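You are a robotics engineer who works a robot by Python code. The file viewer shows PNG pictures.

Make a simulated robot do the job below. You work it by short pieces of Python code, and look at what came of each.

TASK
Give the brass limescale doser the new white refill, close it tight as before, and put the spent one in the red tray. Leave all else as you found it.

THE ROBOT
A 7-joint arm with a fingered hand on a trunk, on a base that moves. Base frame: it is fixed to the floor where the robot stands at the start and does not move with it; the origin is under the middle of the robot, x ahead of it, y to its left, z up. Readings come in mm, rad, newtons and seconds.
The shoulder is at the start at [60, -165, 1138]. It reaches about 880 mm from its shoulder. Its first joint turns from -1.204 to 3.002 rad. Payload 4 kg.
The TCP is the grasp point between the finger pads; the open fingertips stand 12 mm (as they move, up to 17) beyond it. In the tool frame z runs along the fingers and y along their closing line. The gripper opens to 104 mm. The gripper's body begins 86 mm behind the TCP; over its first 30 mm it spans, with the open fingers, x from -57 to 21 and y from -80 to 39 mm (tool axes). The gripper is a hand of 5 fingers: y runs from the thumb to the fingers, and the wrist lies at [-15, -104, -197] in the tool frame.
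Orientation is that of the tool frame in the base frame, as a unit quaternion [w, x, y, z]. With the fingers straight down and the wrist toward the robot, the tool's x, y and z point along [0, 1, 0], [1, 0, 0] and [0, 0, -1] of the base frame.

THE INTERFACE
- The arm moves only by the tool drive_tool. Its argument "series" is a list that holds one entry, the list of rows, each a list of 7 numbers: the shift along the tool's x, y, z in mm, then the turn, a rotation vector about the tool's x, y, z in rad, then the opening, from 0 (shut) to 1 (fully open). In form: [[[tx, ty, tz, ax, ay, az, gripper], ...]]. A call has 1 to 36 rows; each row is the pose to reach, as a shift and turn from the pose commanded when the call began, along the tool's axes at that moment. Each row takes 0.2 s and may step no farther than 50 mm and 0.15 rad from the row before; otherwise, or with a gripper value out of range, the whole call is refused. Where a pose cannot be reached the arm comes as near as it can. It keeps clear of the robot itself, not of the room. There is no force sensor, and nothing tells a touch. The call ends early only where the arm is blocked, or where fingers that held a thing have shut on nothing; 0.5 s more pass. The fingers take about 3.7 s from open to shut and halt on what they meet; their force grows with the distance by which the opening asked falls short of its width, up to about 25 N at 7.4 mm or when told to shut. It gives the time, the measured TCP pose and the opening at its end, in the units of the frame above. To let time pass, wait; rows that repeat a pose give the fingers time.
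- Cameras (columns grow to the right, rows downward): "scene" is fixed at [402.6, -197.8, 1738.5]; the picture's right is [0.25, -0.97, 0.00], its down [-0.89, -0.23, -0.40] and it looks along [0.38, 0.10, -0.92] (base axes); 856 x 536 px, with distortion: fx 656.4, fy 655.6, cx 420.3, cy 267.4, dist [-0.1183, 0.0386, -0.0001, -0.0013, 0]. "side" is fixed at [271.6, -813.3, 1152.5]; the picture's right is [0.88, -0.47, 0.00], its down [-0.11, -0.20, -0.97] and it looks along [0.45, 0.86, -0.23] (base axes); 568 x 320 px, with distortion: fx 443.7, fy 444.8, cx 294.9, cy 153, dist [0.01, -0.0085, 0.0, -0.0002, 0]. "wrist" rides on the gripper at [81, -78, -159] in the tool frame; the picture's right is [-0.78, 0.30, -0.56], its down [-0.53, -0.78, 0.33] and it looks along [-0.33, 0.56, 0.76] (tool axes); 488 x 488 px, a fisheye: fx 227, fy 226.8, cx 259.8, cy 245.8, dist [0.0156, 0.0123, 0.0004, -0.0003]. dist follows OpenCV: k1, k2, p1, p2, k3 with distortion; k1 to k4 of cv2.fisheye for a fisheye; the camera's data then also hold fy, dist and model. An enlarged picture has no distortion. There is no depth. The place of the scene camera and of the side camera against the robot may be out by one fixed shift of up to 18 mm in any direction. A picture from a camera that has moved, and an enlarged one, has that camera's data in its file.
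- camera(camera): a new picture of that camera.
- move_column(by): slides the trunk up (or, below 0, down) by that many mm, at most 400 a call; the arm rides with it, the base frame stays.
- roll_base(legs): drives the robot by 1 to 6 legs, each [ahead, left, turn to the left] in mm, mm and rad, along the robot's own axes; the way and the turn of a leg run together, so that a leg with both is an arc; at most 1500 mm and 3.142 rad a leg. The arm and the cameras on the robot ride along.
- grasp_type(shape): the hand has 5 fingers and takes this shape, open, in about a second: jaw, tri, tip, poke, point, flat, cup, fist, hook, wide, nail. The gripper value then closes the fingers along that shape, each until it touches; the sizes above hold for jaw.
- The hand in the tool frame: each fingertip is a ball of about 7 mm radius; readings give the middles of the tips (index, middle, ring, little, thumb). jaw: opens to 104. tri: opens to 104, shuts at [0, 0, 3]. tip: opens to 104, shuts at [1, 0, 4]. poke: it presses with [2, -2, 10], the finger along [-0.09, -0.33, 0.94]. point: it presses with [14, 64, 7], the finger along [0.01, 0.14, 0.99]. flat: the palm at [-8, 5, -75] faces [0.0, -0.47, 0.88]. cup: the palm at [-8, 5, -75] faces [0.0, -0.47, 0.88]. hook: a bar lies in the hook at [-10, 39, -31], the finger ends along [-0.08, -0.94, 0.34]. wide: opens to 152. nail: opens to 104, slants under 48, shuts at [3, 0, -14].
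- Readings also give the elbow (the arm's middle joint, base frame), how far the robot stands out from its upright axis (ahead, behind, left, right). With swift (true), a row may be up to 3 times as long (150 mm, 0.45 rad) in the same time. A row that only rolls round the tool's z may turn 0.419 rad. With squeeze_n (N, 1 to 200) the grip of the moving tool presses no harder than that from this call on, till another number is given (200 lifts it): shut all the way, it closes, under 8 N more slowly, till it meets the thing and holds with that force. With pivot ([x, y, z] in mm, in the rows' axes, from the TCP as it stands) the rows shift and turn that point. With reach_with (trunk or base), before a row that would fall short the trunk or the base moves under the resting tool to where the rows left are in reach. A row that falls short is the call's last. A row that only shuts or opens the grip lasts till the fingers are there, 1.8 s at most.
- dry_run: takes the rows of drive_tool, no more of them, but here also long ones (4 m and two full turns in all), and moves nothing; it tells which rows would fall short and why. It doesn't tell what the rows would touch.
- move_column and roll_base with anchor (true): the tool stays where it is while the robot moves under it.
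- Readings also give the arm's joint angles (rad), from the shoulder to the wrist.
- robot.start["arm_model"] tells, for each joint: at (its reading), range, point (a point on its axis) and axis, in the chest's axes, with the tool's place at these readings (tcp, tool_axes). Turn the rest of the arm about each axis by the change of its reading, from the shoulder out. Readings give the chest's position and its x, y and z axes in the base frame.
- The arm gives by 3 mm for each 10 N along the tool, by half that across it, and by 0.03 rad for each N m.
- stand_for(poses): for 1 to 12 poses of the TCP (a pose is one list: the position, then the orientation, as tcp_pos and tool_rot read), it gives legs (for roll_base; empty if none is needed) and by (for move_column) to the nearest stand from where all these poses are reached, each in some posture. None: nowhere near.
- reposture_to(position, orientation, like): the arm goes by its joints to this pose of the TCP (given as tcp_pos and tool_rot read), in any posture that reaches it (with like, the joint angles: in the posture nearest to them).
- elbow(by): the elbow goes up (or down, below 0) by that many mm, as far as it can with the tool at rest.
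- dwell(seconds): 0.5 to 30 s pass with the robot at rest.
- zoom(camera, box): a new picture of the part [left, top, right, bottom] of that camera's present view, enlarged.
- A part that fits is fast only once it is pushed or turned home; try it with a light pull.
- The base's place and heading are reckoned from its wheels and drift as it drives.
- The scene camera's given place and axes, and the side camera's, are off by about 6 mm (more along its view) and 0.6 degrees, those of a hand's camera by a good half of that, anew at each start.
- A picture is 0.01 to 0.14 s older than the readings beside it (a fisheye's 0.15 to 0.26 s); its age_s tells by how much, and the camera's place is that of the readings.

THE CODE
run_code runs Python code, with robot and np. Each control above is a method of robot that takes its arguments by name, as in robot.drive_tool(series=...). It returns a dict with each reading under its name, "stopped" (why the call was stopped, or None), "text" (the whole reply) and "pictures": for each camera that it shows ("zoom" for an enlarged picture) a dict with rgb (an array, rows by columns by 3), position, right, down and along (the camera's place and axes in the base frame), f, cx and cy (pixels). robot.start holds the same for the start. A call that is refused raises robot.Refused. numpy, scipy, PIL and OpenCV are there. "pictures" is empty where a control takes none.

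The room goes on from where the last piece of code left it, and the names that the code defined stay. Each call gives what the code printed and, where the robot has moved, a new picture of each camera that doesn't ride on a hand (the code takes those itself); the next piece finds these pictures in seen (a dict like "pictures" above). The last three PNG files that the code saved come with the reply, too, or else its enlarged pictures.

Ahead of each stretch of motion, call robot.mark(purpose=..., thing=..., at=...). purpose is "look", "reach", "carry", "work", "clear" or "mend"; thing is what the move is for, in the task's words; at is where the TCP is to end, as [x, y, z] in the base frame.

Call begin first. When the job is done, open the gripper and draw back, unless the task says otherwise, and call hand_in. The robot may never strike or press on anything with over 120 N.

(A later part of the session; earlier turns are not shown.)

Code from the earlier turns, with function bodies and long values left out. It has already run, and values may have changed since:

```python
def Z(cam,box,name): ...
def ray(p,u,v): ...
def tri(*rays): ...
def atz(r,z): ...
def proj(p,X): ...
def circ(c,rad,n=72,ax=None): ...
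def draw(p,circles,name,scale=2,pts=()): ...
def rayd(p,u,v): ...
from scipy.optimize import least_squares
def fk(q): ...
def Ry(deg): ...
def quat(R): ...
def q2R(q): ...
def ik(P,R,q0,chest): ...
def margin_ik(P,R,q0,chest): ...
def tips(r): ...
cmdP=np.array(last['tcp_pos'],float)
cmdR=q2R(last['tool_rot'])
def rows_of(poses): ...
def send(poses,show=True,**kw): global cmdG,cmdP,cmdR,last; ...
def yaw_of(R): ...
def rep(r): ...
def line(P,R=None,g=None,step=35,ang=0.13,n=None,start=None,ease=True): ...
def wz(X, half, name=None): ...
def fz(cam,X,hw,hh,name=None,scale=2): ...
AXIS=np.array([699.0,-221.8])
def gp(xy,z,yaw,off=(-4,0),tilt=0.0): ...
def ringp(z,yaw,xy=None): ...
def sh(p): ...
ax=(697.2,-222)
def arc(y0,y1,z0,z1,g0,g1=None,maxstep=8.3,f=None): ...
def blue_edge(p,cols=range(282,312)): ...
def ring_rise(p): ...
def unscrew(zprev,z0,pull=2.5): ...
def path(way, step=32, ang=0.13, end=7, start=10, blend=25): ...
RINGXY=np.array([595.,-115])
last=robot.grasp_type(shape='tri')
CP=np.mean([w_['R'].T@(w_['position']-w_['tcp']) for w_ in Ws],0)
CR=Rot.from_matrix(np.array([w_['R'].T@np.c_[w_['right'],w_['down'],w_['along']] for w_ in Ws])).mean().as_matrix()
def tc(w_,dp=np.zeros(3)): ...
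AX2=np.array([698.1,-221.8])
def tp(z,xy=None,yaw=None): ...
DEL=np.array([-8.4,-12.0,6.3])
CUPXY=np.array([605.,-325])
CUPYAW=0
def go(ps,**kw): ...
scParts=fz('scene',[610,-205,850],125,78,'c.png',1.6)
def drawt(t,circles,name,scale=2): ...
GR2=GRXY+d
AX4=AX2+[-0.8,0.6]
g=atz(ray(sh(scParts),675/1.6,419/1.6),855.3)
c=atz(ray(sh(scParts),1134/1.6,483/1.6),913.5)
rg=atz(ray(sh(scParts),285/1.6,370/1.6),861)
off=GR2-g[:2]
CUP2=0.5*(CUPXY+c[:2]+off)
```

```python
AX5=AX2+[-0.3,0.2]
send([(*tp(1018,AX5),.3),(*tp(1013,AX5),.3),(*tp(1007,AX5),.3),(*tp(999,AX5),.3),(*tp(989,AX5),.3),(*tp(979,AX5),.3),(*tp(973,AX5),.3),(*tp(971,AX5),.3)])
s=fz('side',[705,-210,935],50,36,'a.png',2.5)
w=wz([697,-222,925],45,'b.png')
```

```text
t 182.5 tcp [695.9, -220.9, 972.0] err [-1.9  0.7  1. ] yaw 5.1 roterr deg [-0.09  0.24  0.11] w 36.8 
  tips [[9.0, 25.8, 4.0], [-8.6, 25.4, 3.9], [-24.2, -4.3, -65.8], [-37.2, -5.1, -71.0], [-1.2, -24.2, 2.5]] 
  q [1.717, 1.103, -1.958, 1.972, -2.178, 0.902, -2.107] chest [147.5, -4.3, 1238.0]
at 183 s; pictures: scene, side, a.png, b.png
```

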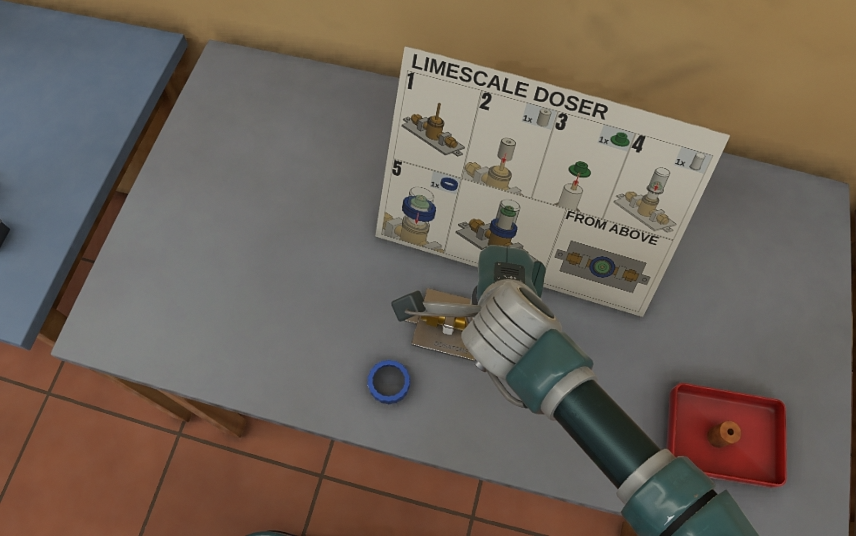

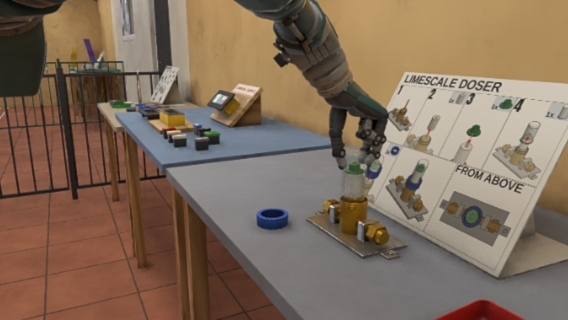

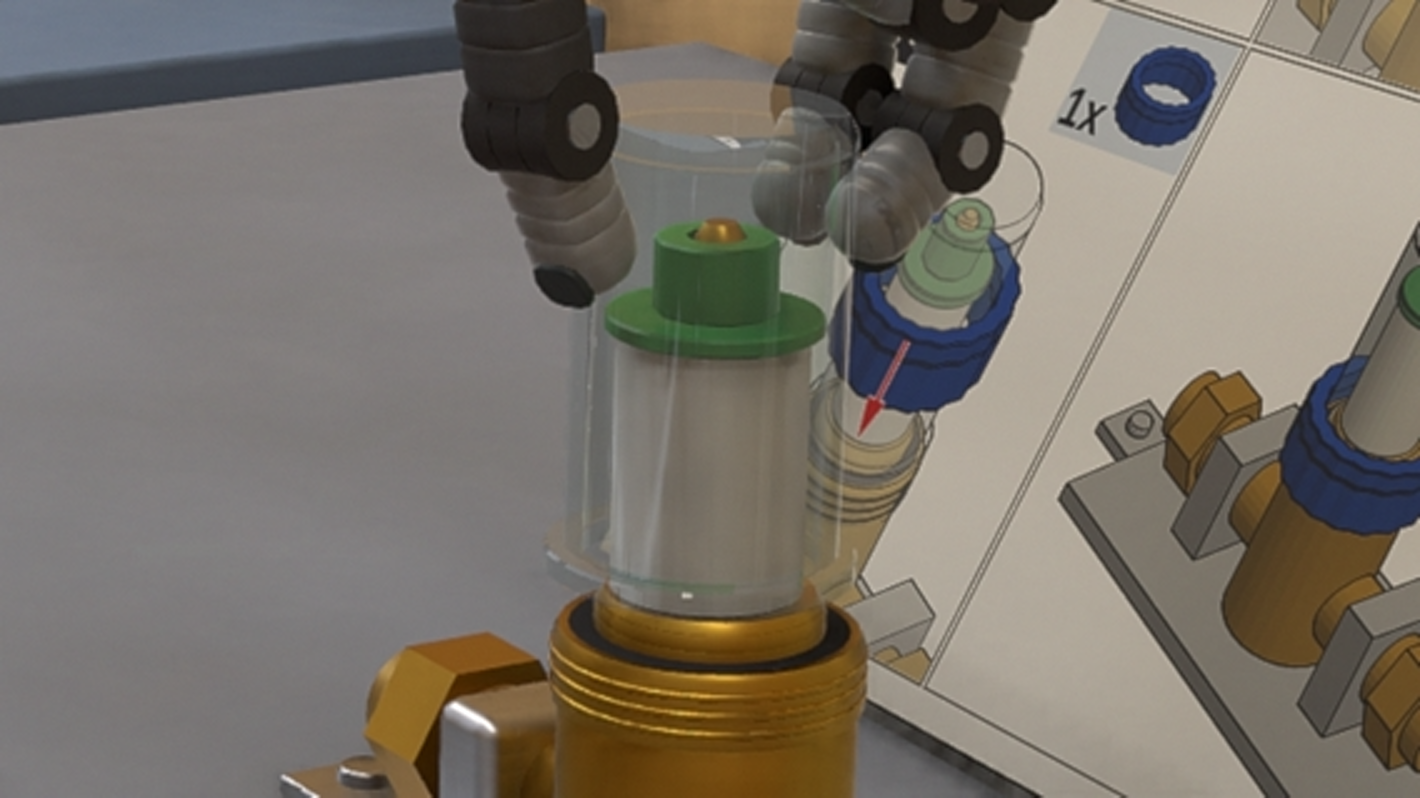

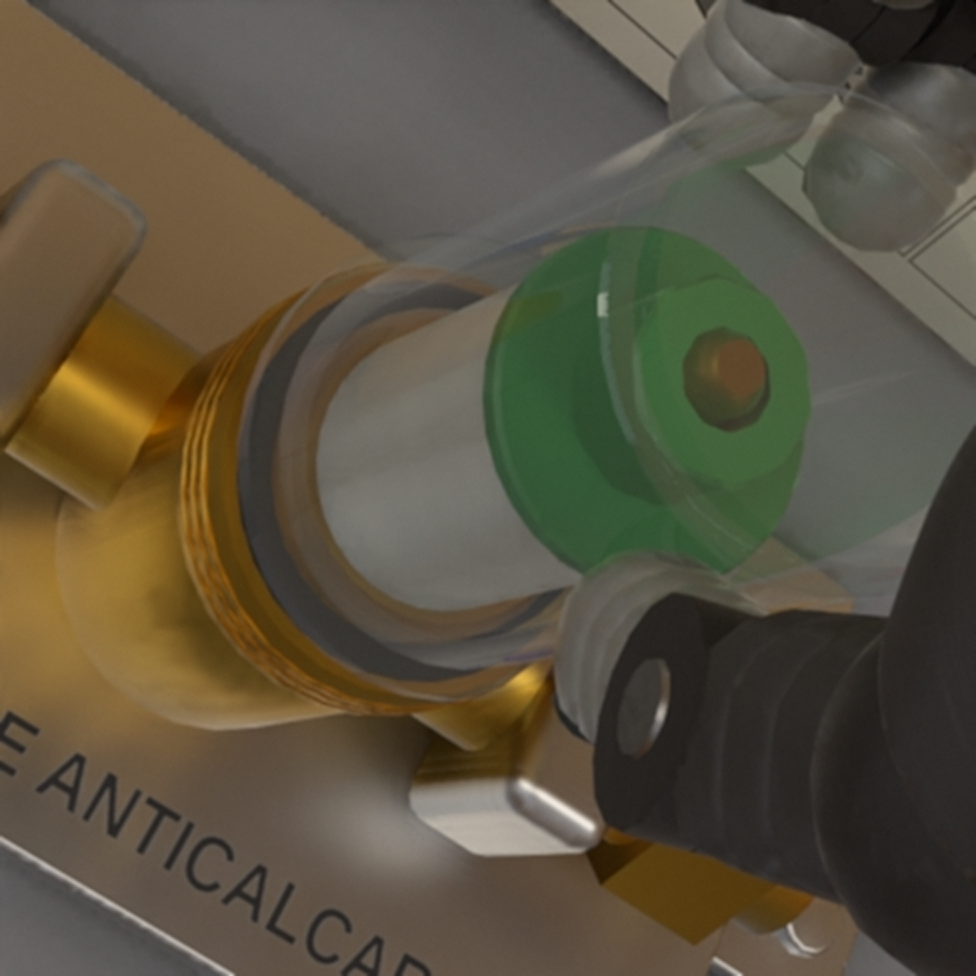

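```python
AX5=AX5+[0.3,-0.7]
send([(*tp(z,AX5),.3) for z in (969.5,967,964,961.5,960.3)])
s=fz('side',[705,-210,940],70,48,'c.png',2.5)
s2=fz('side',[705,-210,935],50,36,'a.png',2.5)
w=wz([697,-222,925],45,'b.png')
```

```text
t 183.6 tcp [695.8, -220.8, 963.5] err [-2.3  1.5  3.2] yaw 5.1 roterr deg [-0.08  0.08  0.11] w 37.3 
  tips [[7.4, 26.2, 4.5], [-7.9, 25.5, 3.8], [-24.2, -4.3, -65.8], [-37.2, -5.1, -71.0], [-0.2, -24.4, 3.3]] 
  q [1.696, 1.1, -1.962, 1.963, -2.204, 0.888, -2.093] chest [147.4, -4.3, 1238.0]
at 184 s; pictures: scene, side, c.png, a.png, b.png
```

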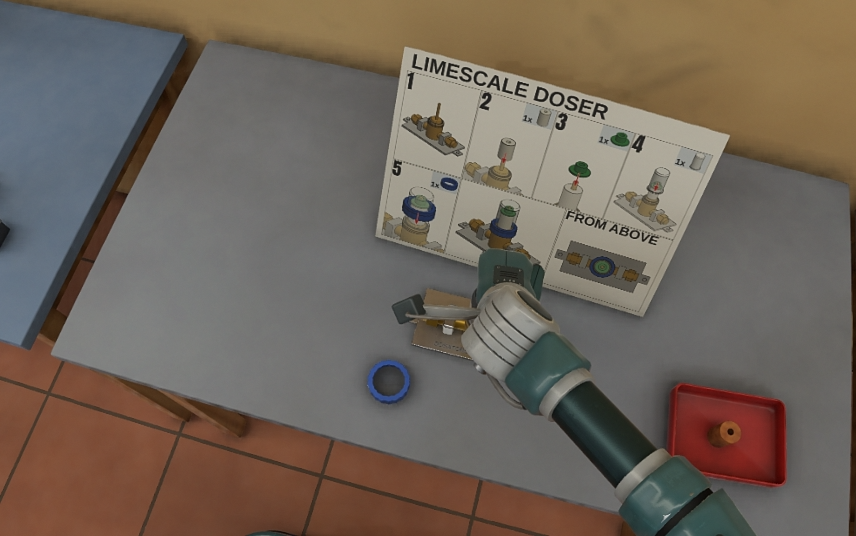

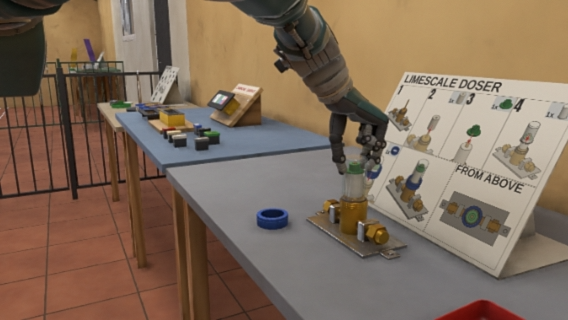

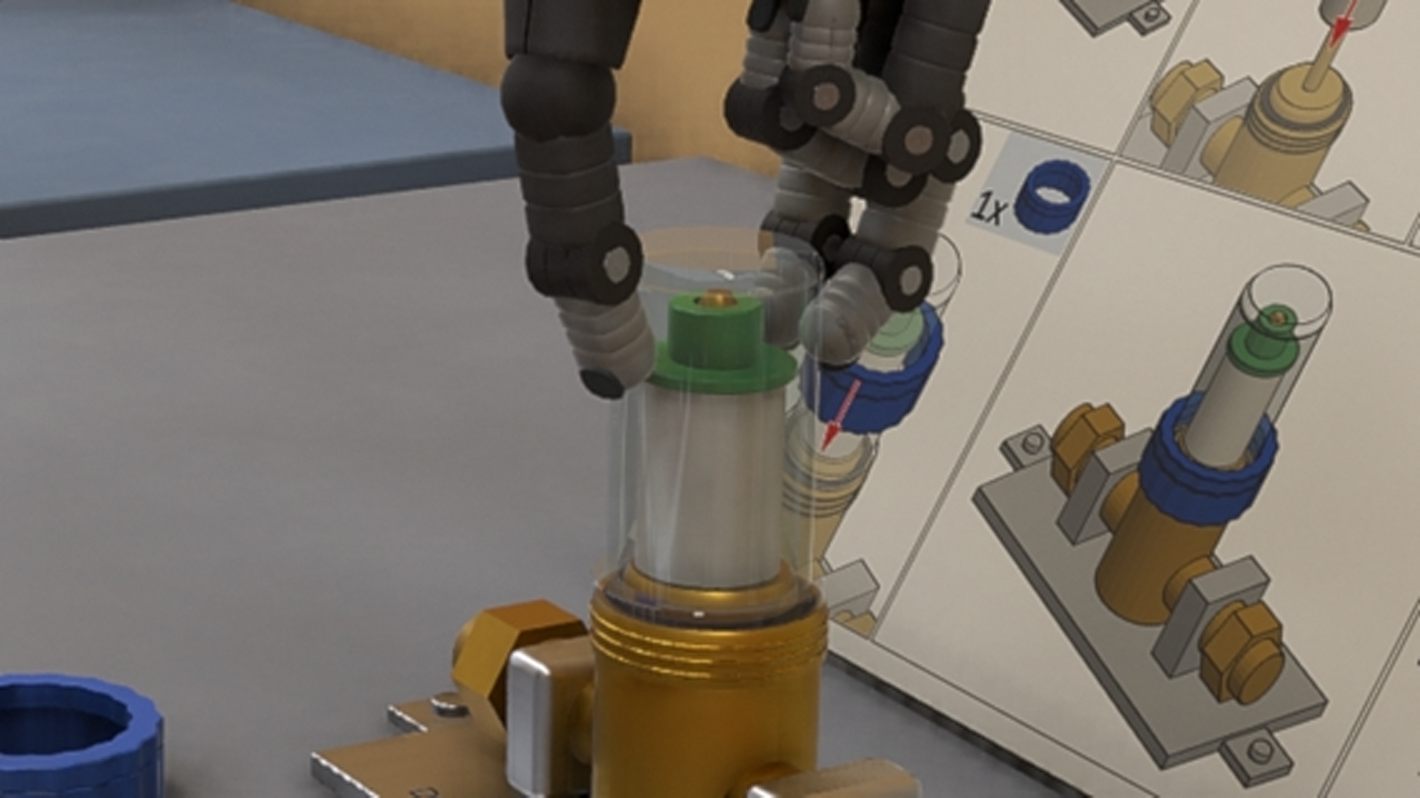

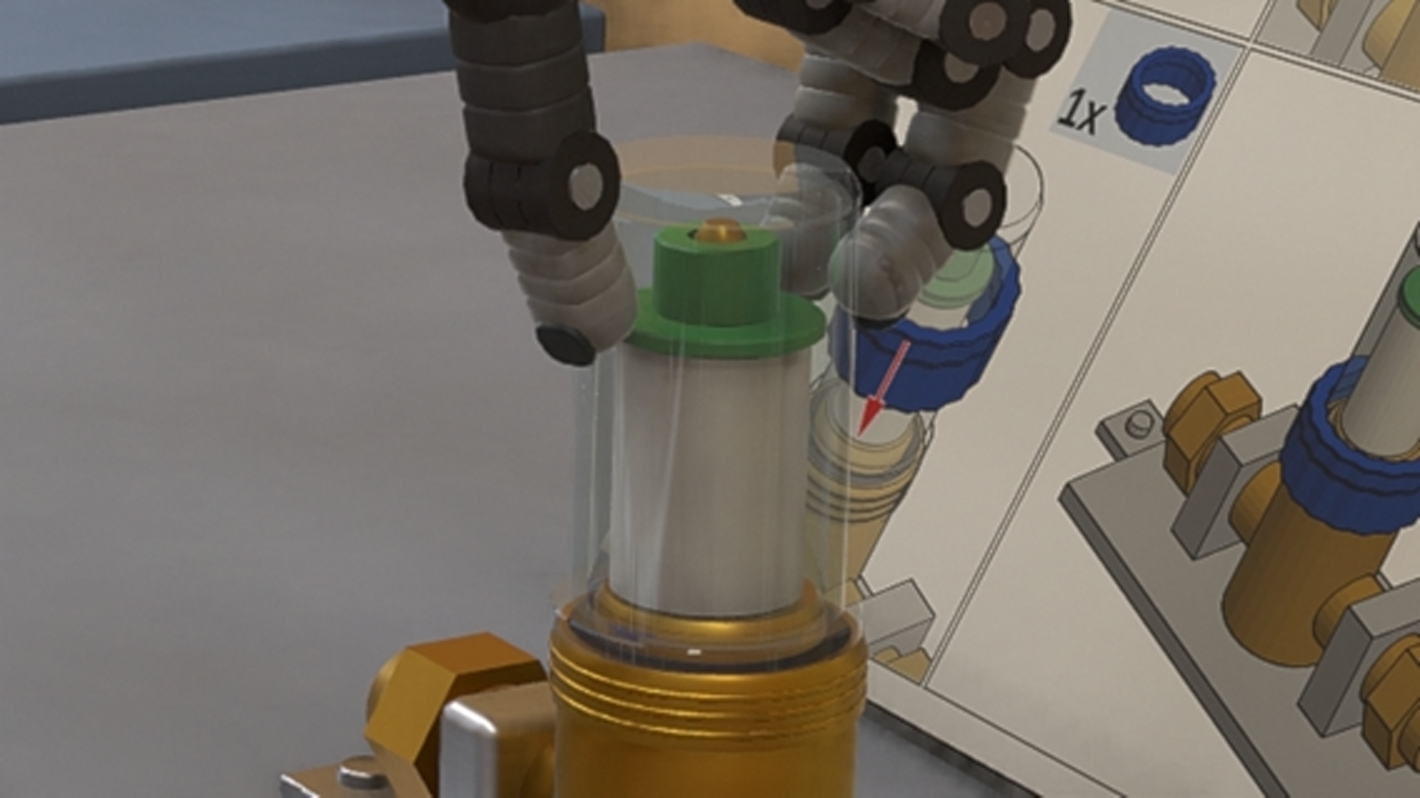

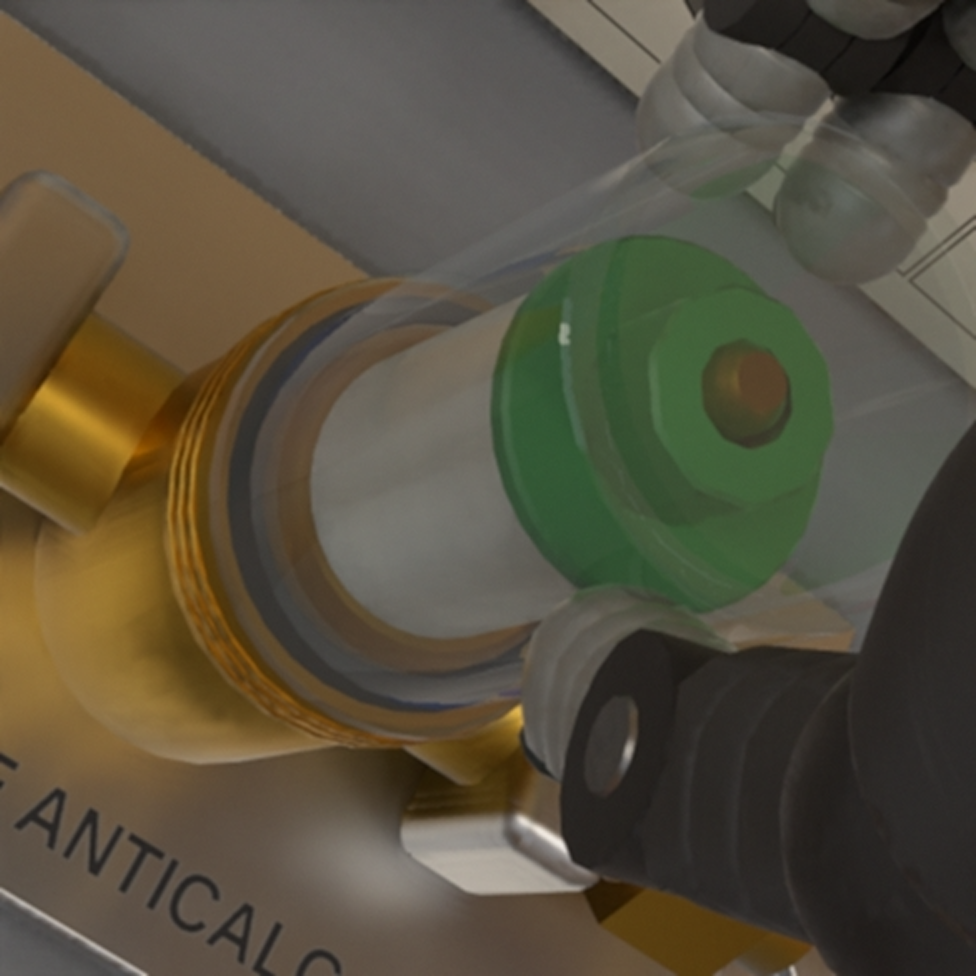

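```python
robot.mark(purpose='clear',thing='clear cup of the limescale doser',at=tp(1010)[0].tolist())
send([(*tp(961.5,AX5),.3),(*tp(961.5,AX5),.56)],show=False)
send(path([(*tp(1010,AX5),.62),(*tp(1010,[655,-177],7),.8)],end=20),show=False)
RING2=np.array([593.,-117])
robot.mark(purpose='reach',thing='blue ring of the limescale doser',at=ringp(855,10,RING2)[0].tolist())
last=robot.grasp_type(shape='jaw');cmdG=1.0
go(path([(*ringp(975,10,RING2),.80),(*ringp(900,10,RING2),.70),(*ringp(855,10,RING2),.68)],end=5))
w=wz([*RING2,850],60);wR0=w
t=tc(w);c0=np.array([-4,0,last['tcp_pos'][2]-861])
draw(t,[(c0,29.3),(c0,22.3)],'b.png',2)
s=fz('side',np.r_[RINGXY,860]-DEL,50,32,'a.png',2.5)
s2=fz('scene',[705,-210,930],50,36,'c.png',1.5)
```

```text
t 190.8 tcp [590.6, -112.0, 856.0] err [-1.71  1.06  1.  ] yaw 9.6 roterr deg [-0.13  0.03 -0.43] w 72.8 
  tips [[6.6, 42.4, 3.9], [-11.1, 42.9, 4.7], [-26.8, 43.2, -0.2], [-42.8, 43.9, -13.2], [0.2, -42.7, 3.0]] 
  q [1.384, 0.92, -2.035, 2.203, -2.801, 1.059, -1.559] chest [148.5, -2.8, 1237.0]
at 191 s; pictures: scene, side, b.png, a.png, c.png
```

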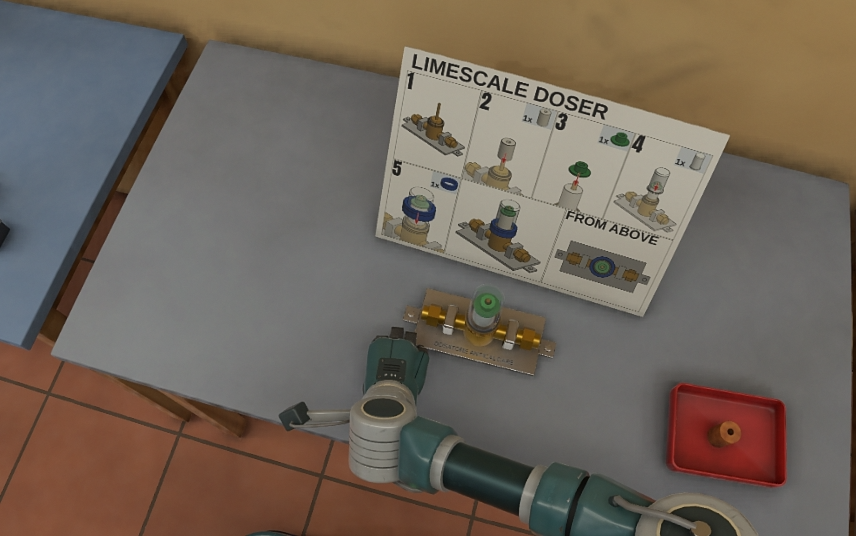

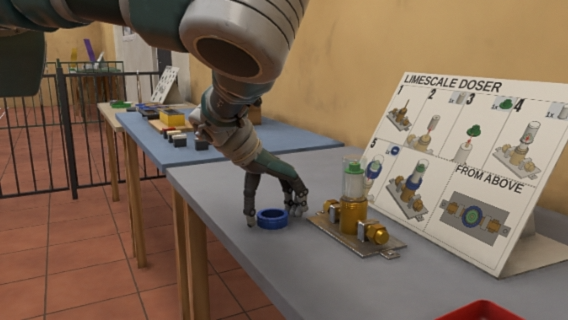

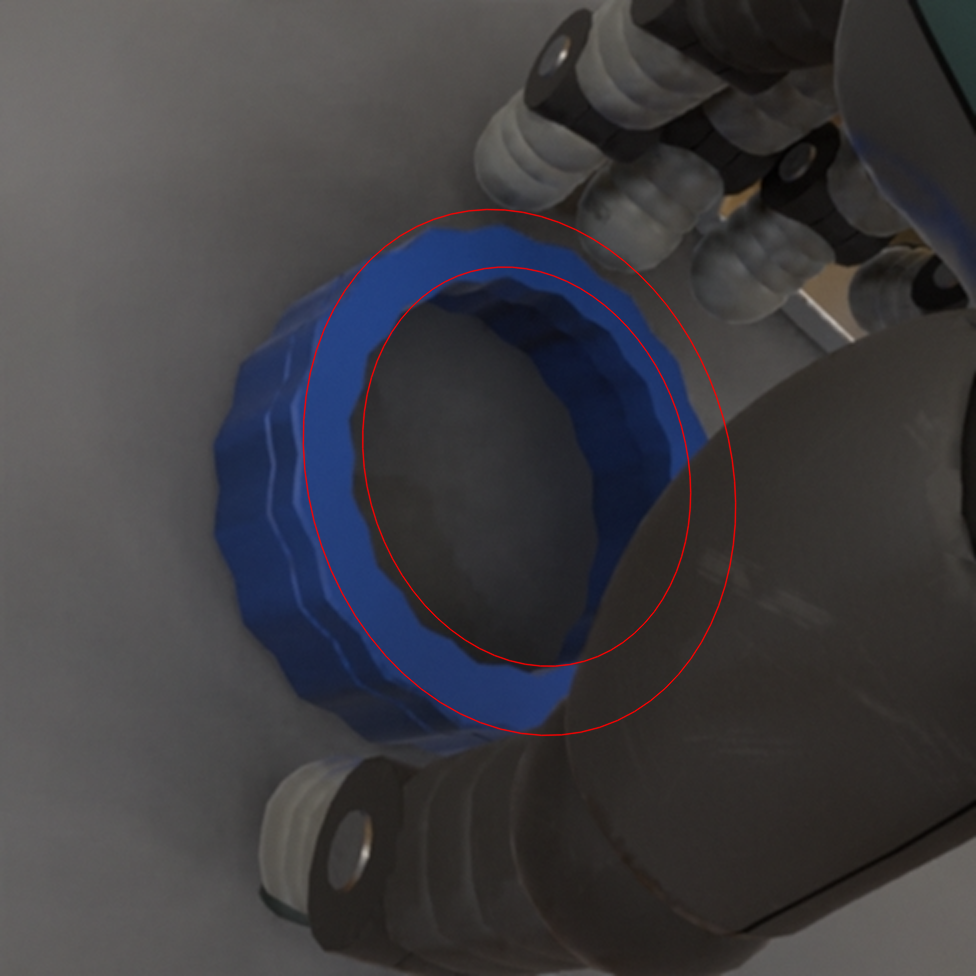

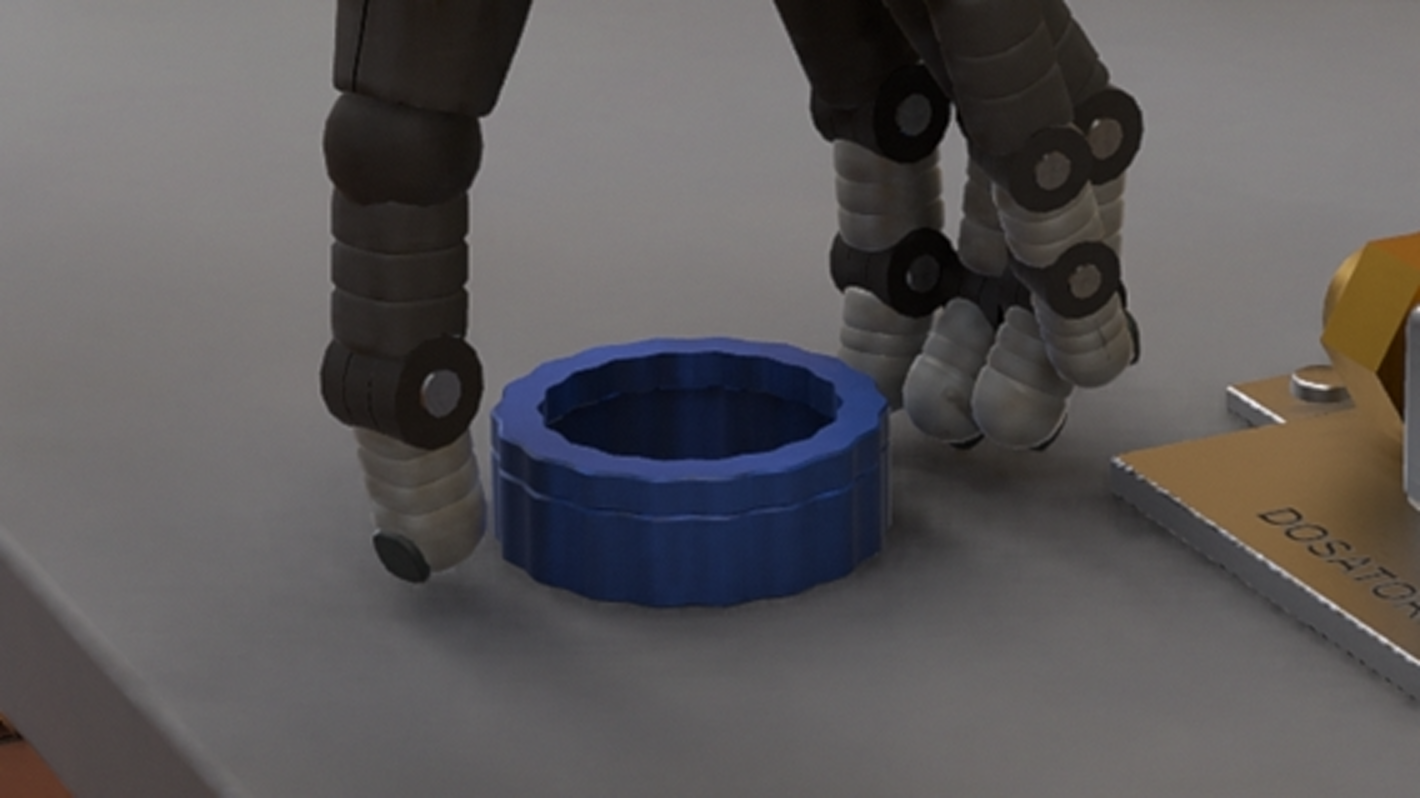

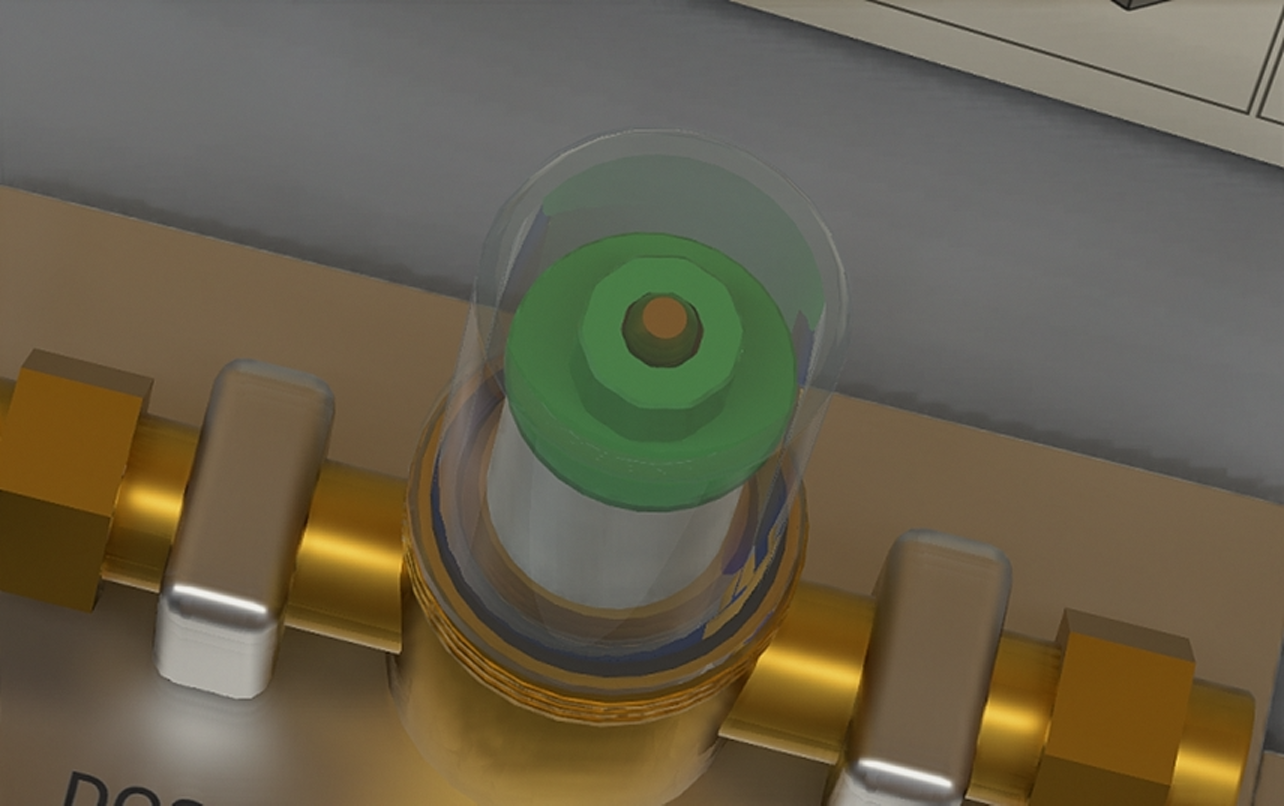

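```python
RING3=RING2+[-0.6,0.6]
send([(*ringp(854.6,10,RING3),.62),(*ringp(854.6,10,RING3),.40)],squeeze_n=15)
s=fz('side',np.r_[RINGXY,860]-DEL,50,32,'c.png',2.5)
assert 40<last['width']<60
robot.mark(purpose='carry',thing='blue ring of the limescale doser',at=ringp(918,20)[0].tolist())
go(path([(*ringp(940,10,RING3),.40),(*ringp(1014,14,[630,-152]),.40),(*ringp(1014,20),.40),(*ringp(998,20),.40)],end=4,start=7))
sR1=fz('side',[705,-210,975],55,38,'a.png',2.5)
wR1=wz([697,-222,990],58,'b.png')
```

```text
t 192.8 tcp [589.4, -110.8, 856.7] err [-2.31  1.66  2.1 ] yaw 9.6 roterr deg [-0.13  0.03 -0.43] w 48.5 
  tips [[5.9, 31.9, 4.0], [-10.6, 34.2, 3.6], [-26.6, 28.2, -0.3], [-41.9, 28.8, -11.3], [0.1, -31.2, 2.7]] 
  q [1.382, 0.918, -2.035, 2.204, -2.803, 1.063, -1.557] chest [148.5, -2.9, 1237.0]
t 195.9 tcp [694.6, -216.2, 999.0] err [-3.03  1.84  1.  ] yaw 20.0 roterr deg [0.06 0.03 0.04] w 47.5 
  tips [[6.1, 30.9, 4.3], [-11.0, 32.5, 3.7], [-26.8, 25.6, -0.4], [-42.2, 27.9, -12.6], [0.6, -31.7, 3.8]] 
  q [1.798, 1.154, -1.977, 1.951, -1.946, 0.764, -2.515] chest [148.8, -4.6, 1238.7]
at 196 s; pictures: scene, side, c.png, a.png, b.png
```

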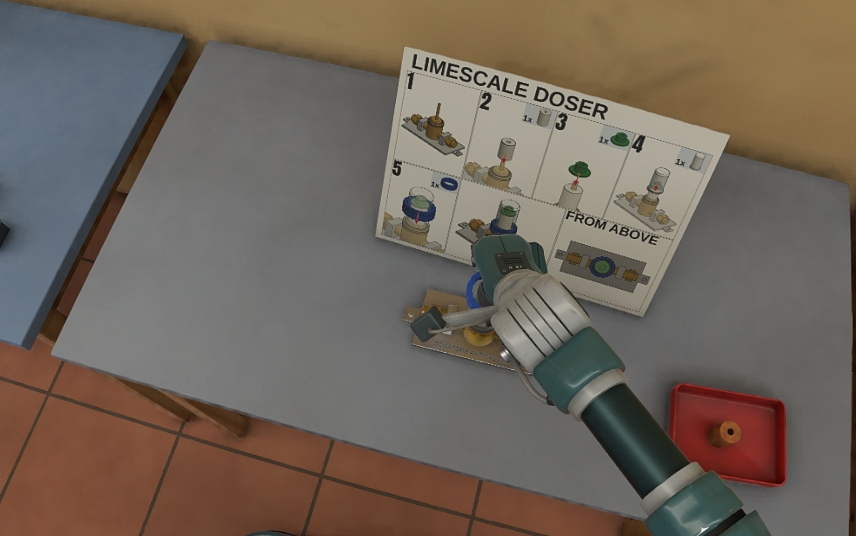

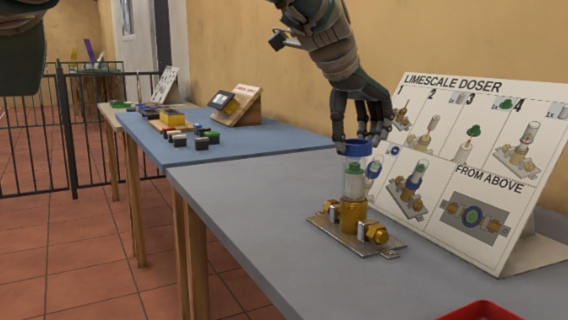

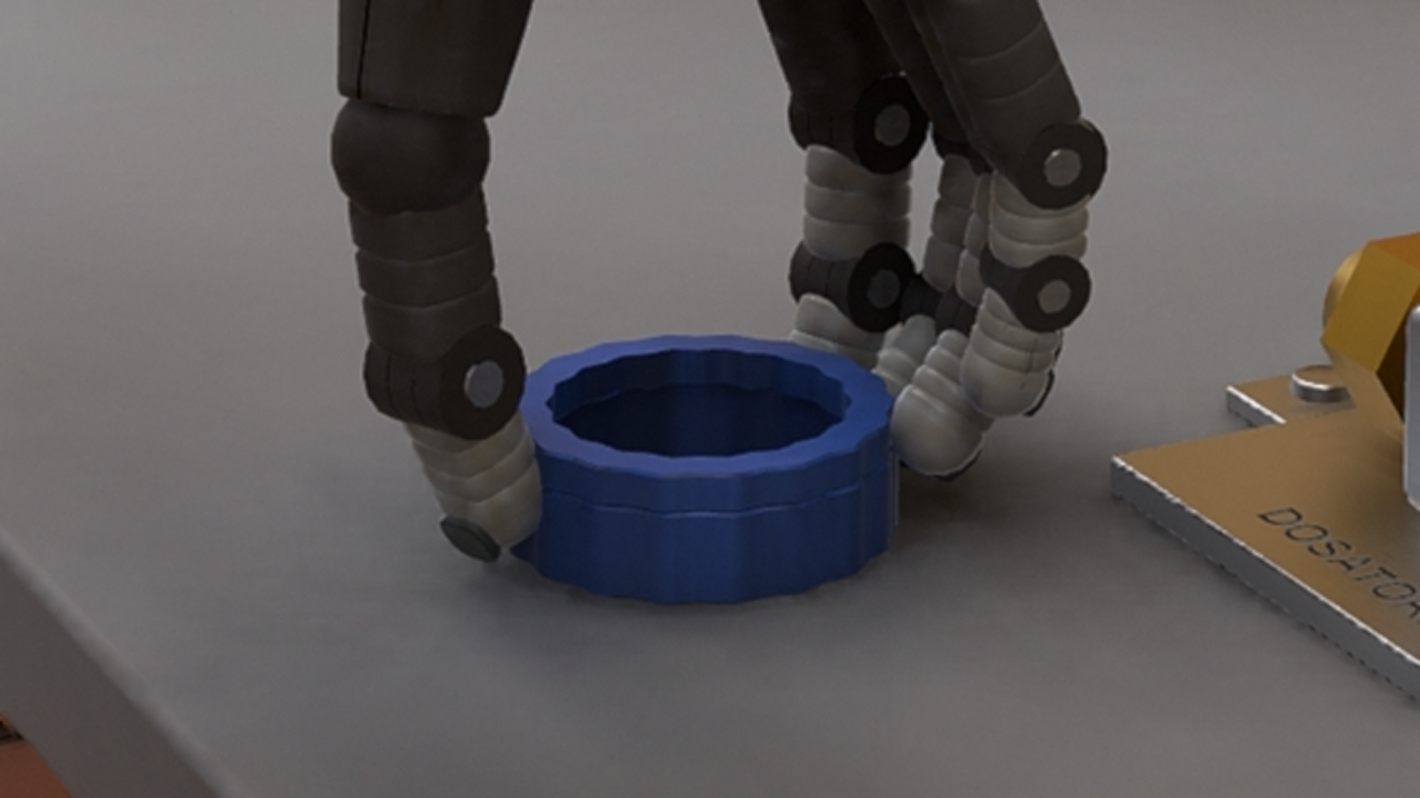

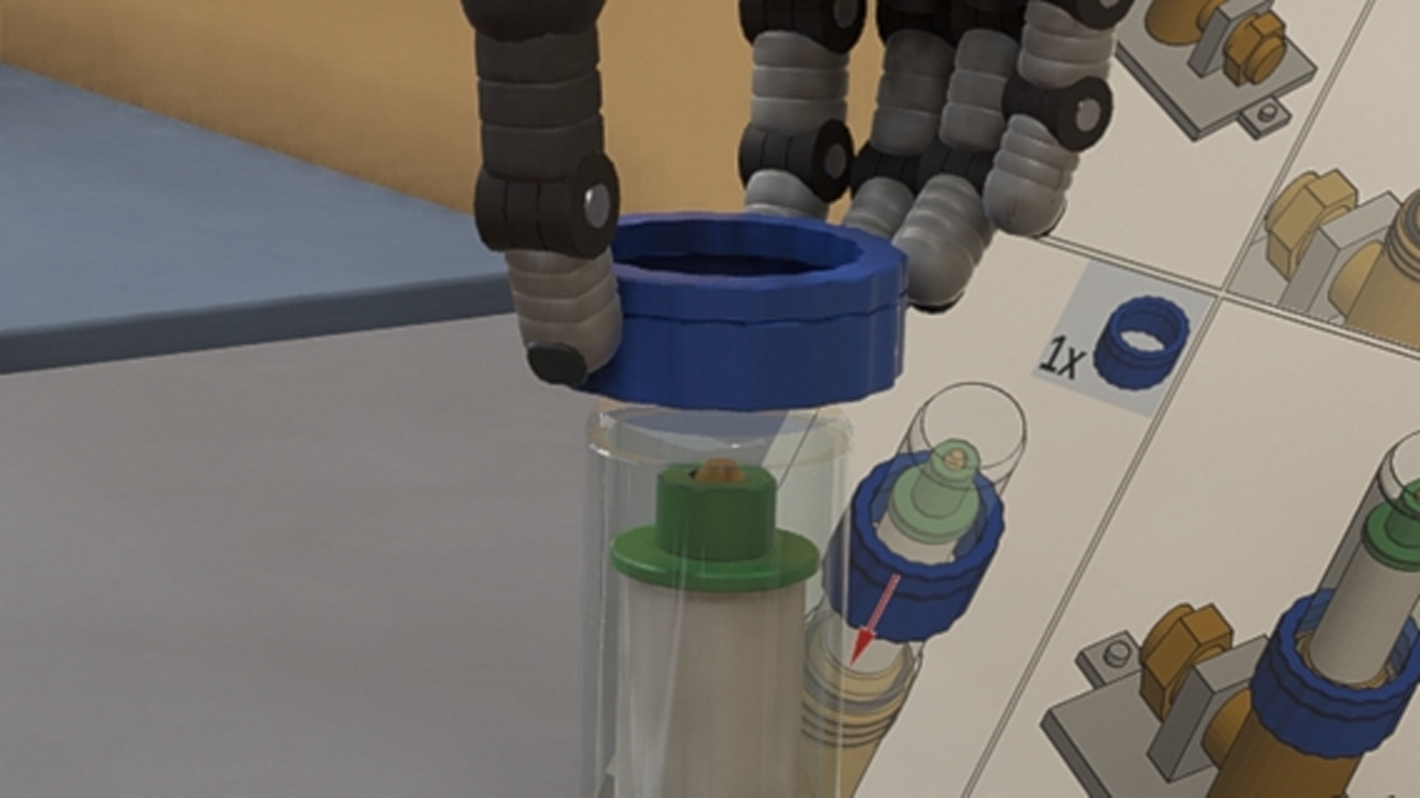

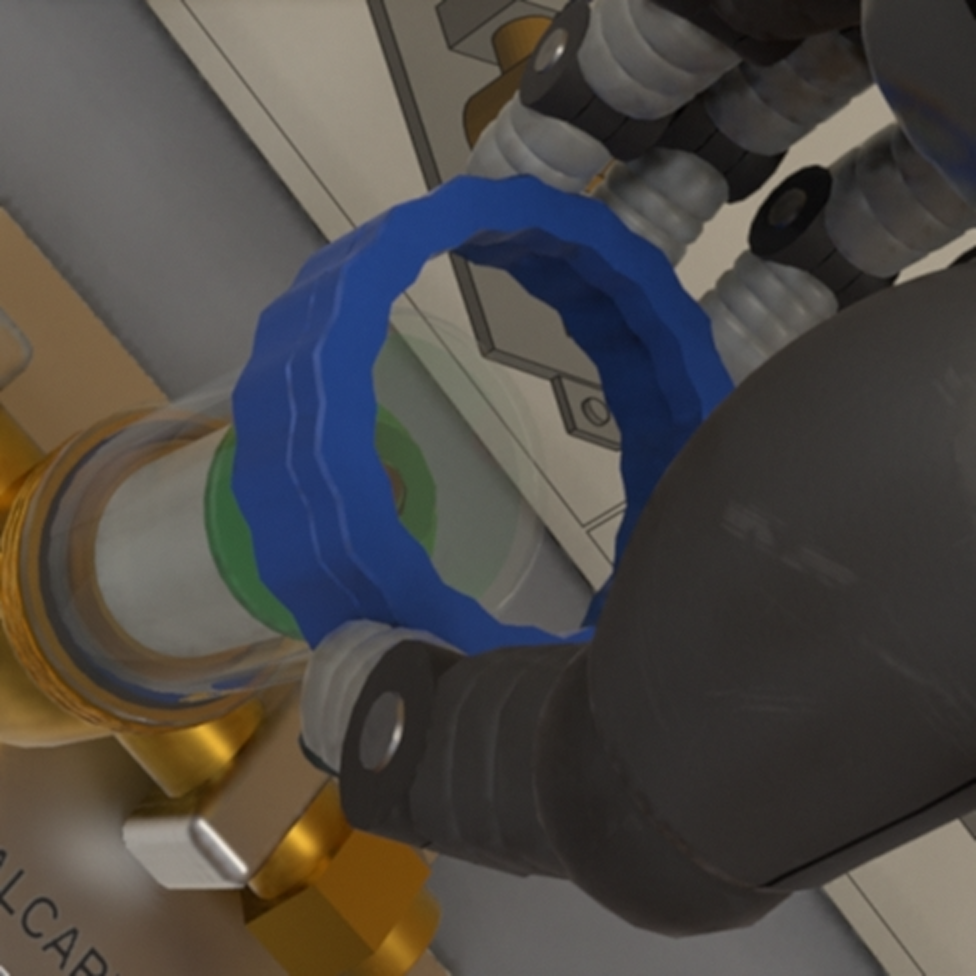

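```python
def fitc(p,uv,z,rad=None):
    P=np.array([atz(ray(p,u,v),z)[:2] for u,v in uv])
    f=lambda x:np.linalg.norm(P-x[:2],axis=1)-(x[2] if rad is None else rad)
    s=least_squares(f,np.r_[697,-222,20.]);return s.x,np.std(s.fun)
def wc(w_,P,R):
    q=dict(w_);q['position']=P+R@CP;q['right'],q['down'],q['along']=(R@CR).T;return q
t=wc(wR1,cmdP+[-2.4,1.3,1.2],cmdR)
inner=np.array([(373,385),(390,310),(425,265),(482,233),(545,232),(615,268),(665,320),(700,405),(385,480),(412,545),(455,595),(505,624),(560,636)])/2
print('ring inner',fitc(t,inner,1004.4))
cup=np.array([(400,305),(450,322),(500,370),(530,430),(542,490),(533,555),(505,605)])/2
print('cup top',fitc(t,cup,977.5),fitc(t,cup,977.5,21.3))
seal=np.array([(47,570),(55,520),(80,472),(55,625),(85,668),(130,697),(180,705)])/2
print('seal',fitc(t,seal,905.5),fitc(t,seal,905.5,21.7))
draw(sh(sR1),[((*ax,1004.4),29.3),((*ax,1004.4),22.5),((*ax,984.7),29.3),((*ax,977),21.5)],'a.png',2.5)
draw(t,[((*ax,1004.4),29.0),((*ax,1004.4),22.2),((*ax,984.7),29.0),((*ax,977.5),21.3),((*ax,905.5),21.7)],'b.png',2.5)
```

```text
ring inner (array([ 694.92, -220.69,   22.08]), np.float64(0.1350871731427839))
cup top (array([ 692.6 , -218.75,   20.79]), np.float64(0.12219615952758367)) (array([ 692.02, -218.47,   20.  ]), np.float64(0.19034205601464094))
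seal (array([ 695.12, -221.57,   20.06]), np.float64(0.1650150463460039)) (array([ 697.05, -222.24,   20.  ]), np.float64(0.4689676472721156))
at 196 s; pictures: a.png, b.png
```

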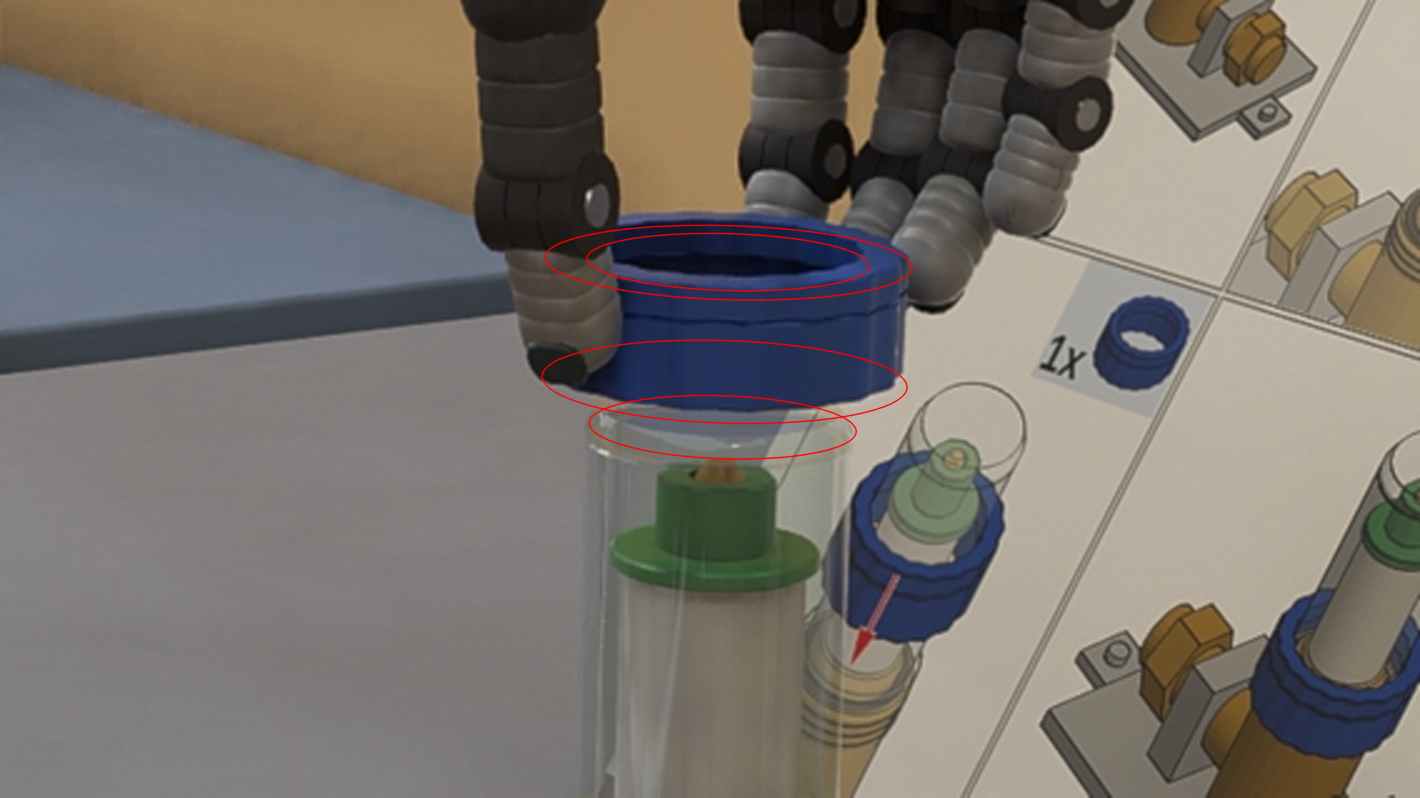

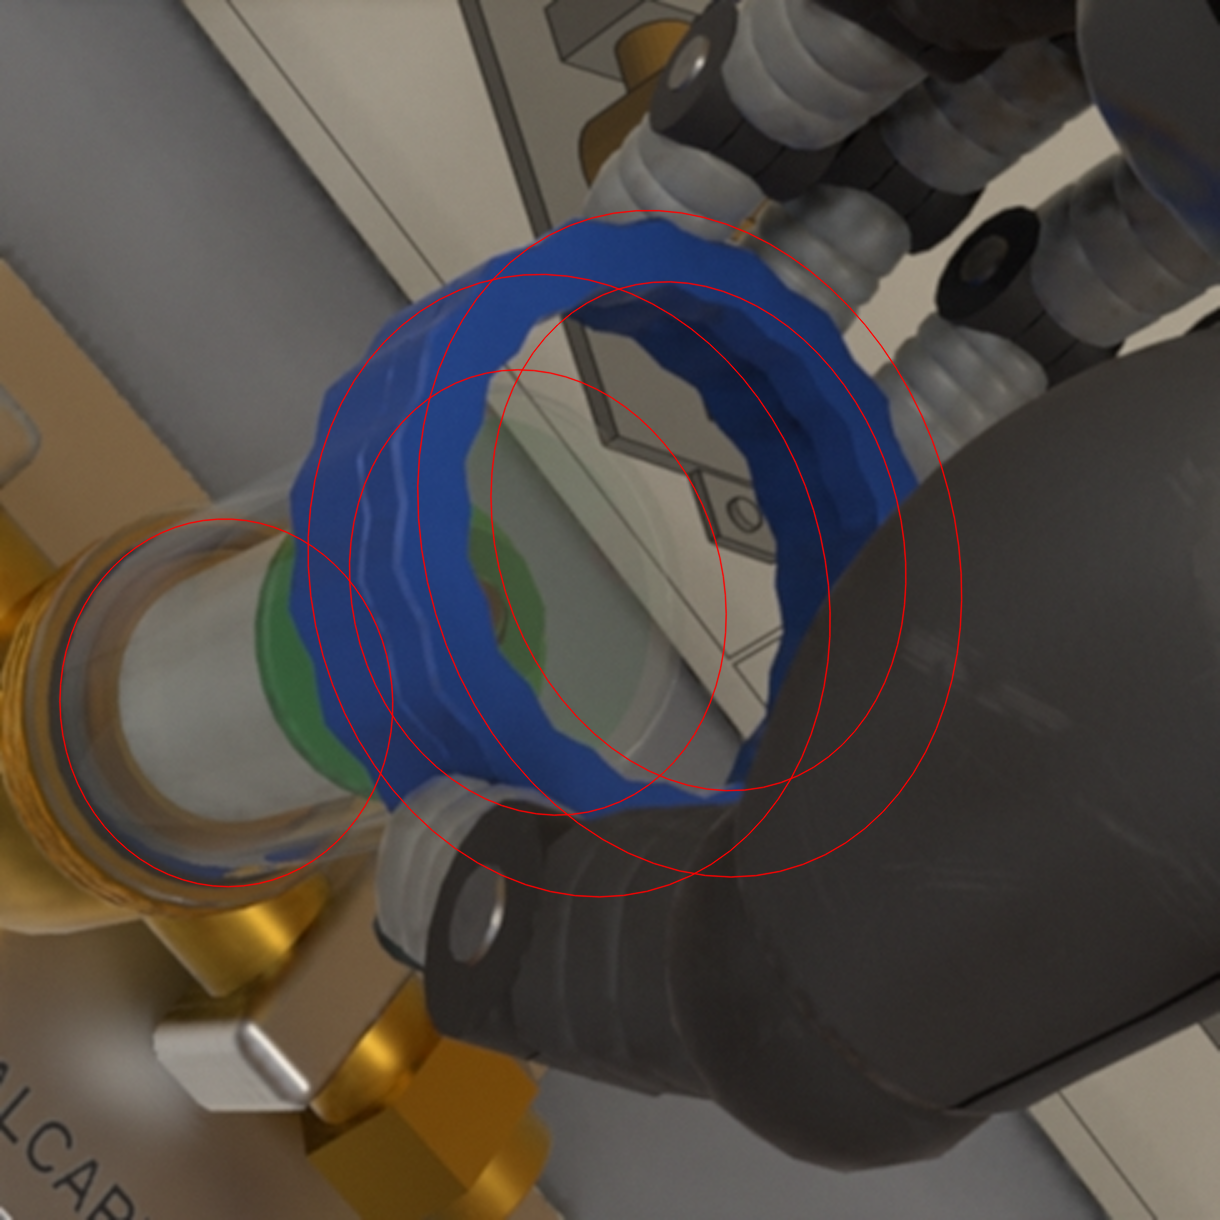

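```python
xy=AXIS+[0.2,0.45]
send([(*ringp(z,20,xy),.40) for z in (994,988,982,978,975,972,968,963)])
s=fz('side',[705,-210,950],55,38,'a.png',2.5)
w=wz([697,-222,955],58,'b.png')
```

```text
t 197.9 tcp [695.0, -215.7, 963.9] err [-2.83  1.89  0.9 ] yaw 20.0 roterr deg [0.06 0.03 0.04] w 47.5 
  tips [[6.1, 30.9, 4.3], [-11.1, 32.5, 3.8], [-27.7, 24.9, 0.0], [-42.2, 27.9, -12.6], [0.2, -32.5, 3.2]] 
  q [1.714, 1.136, -1.99, 1.927, -2.04, 0.7, -2.463] chest [148.9, -4.6, 1238.7]
at 198 s; pictures: scene, side, a.png, b.png
```

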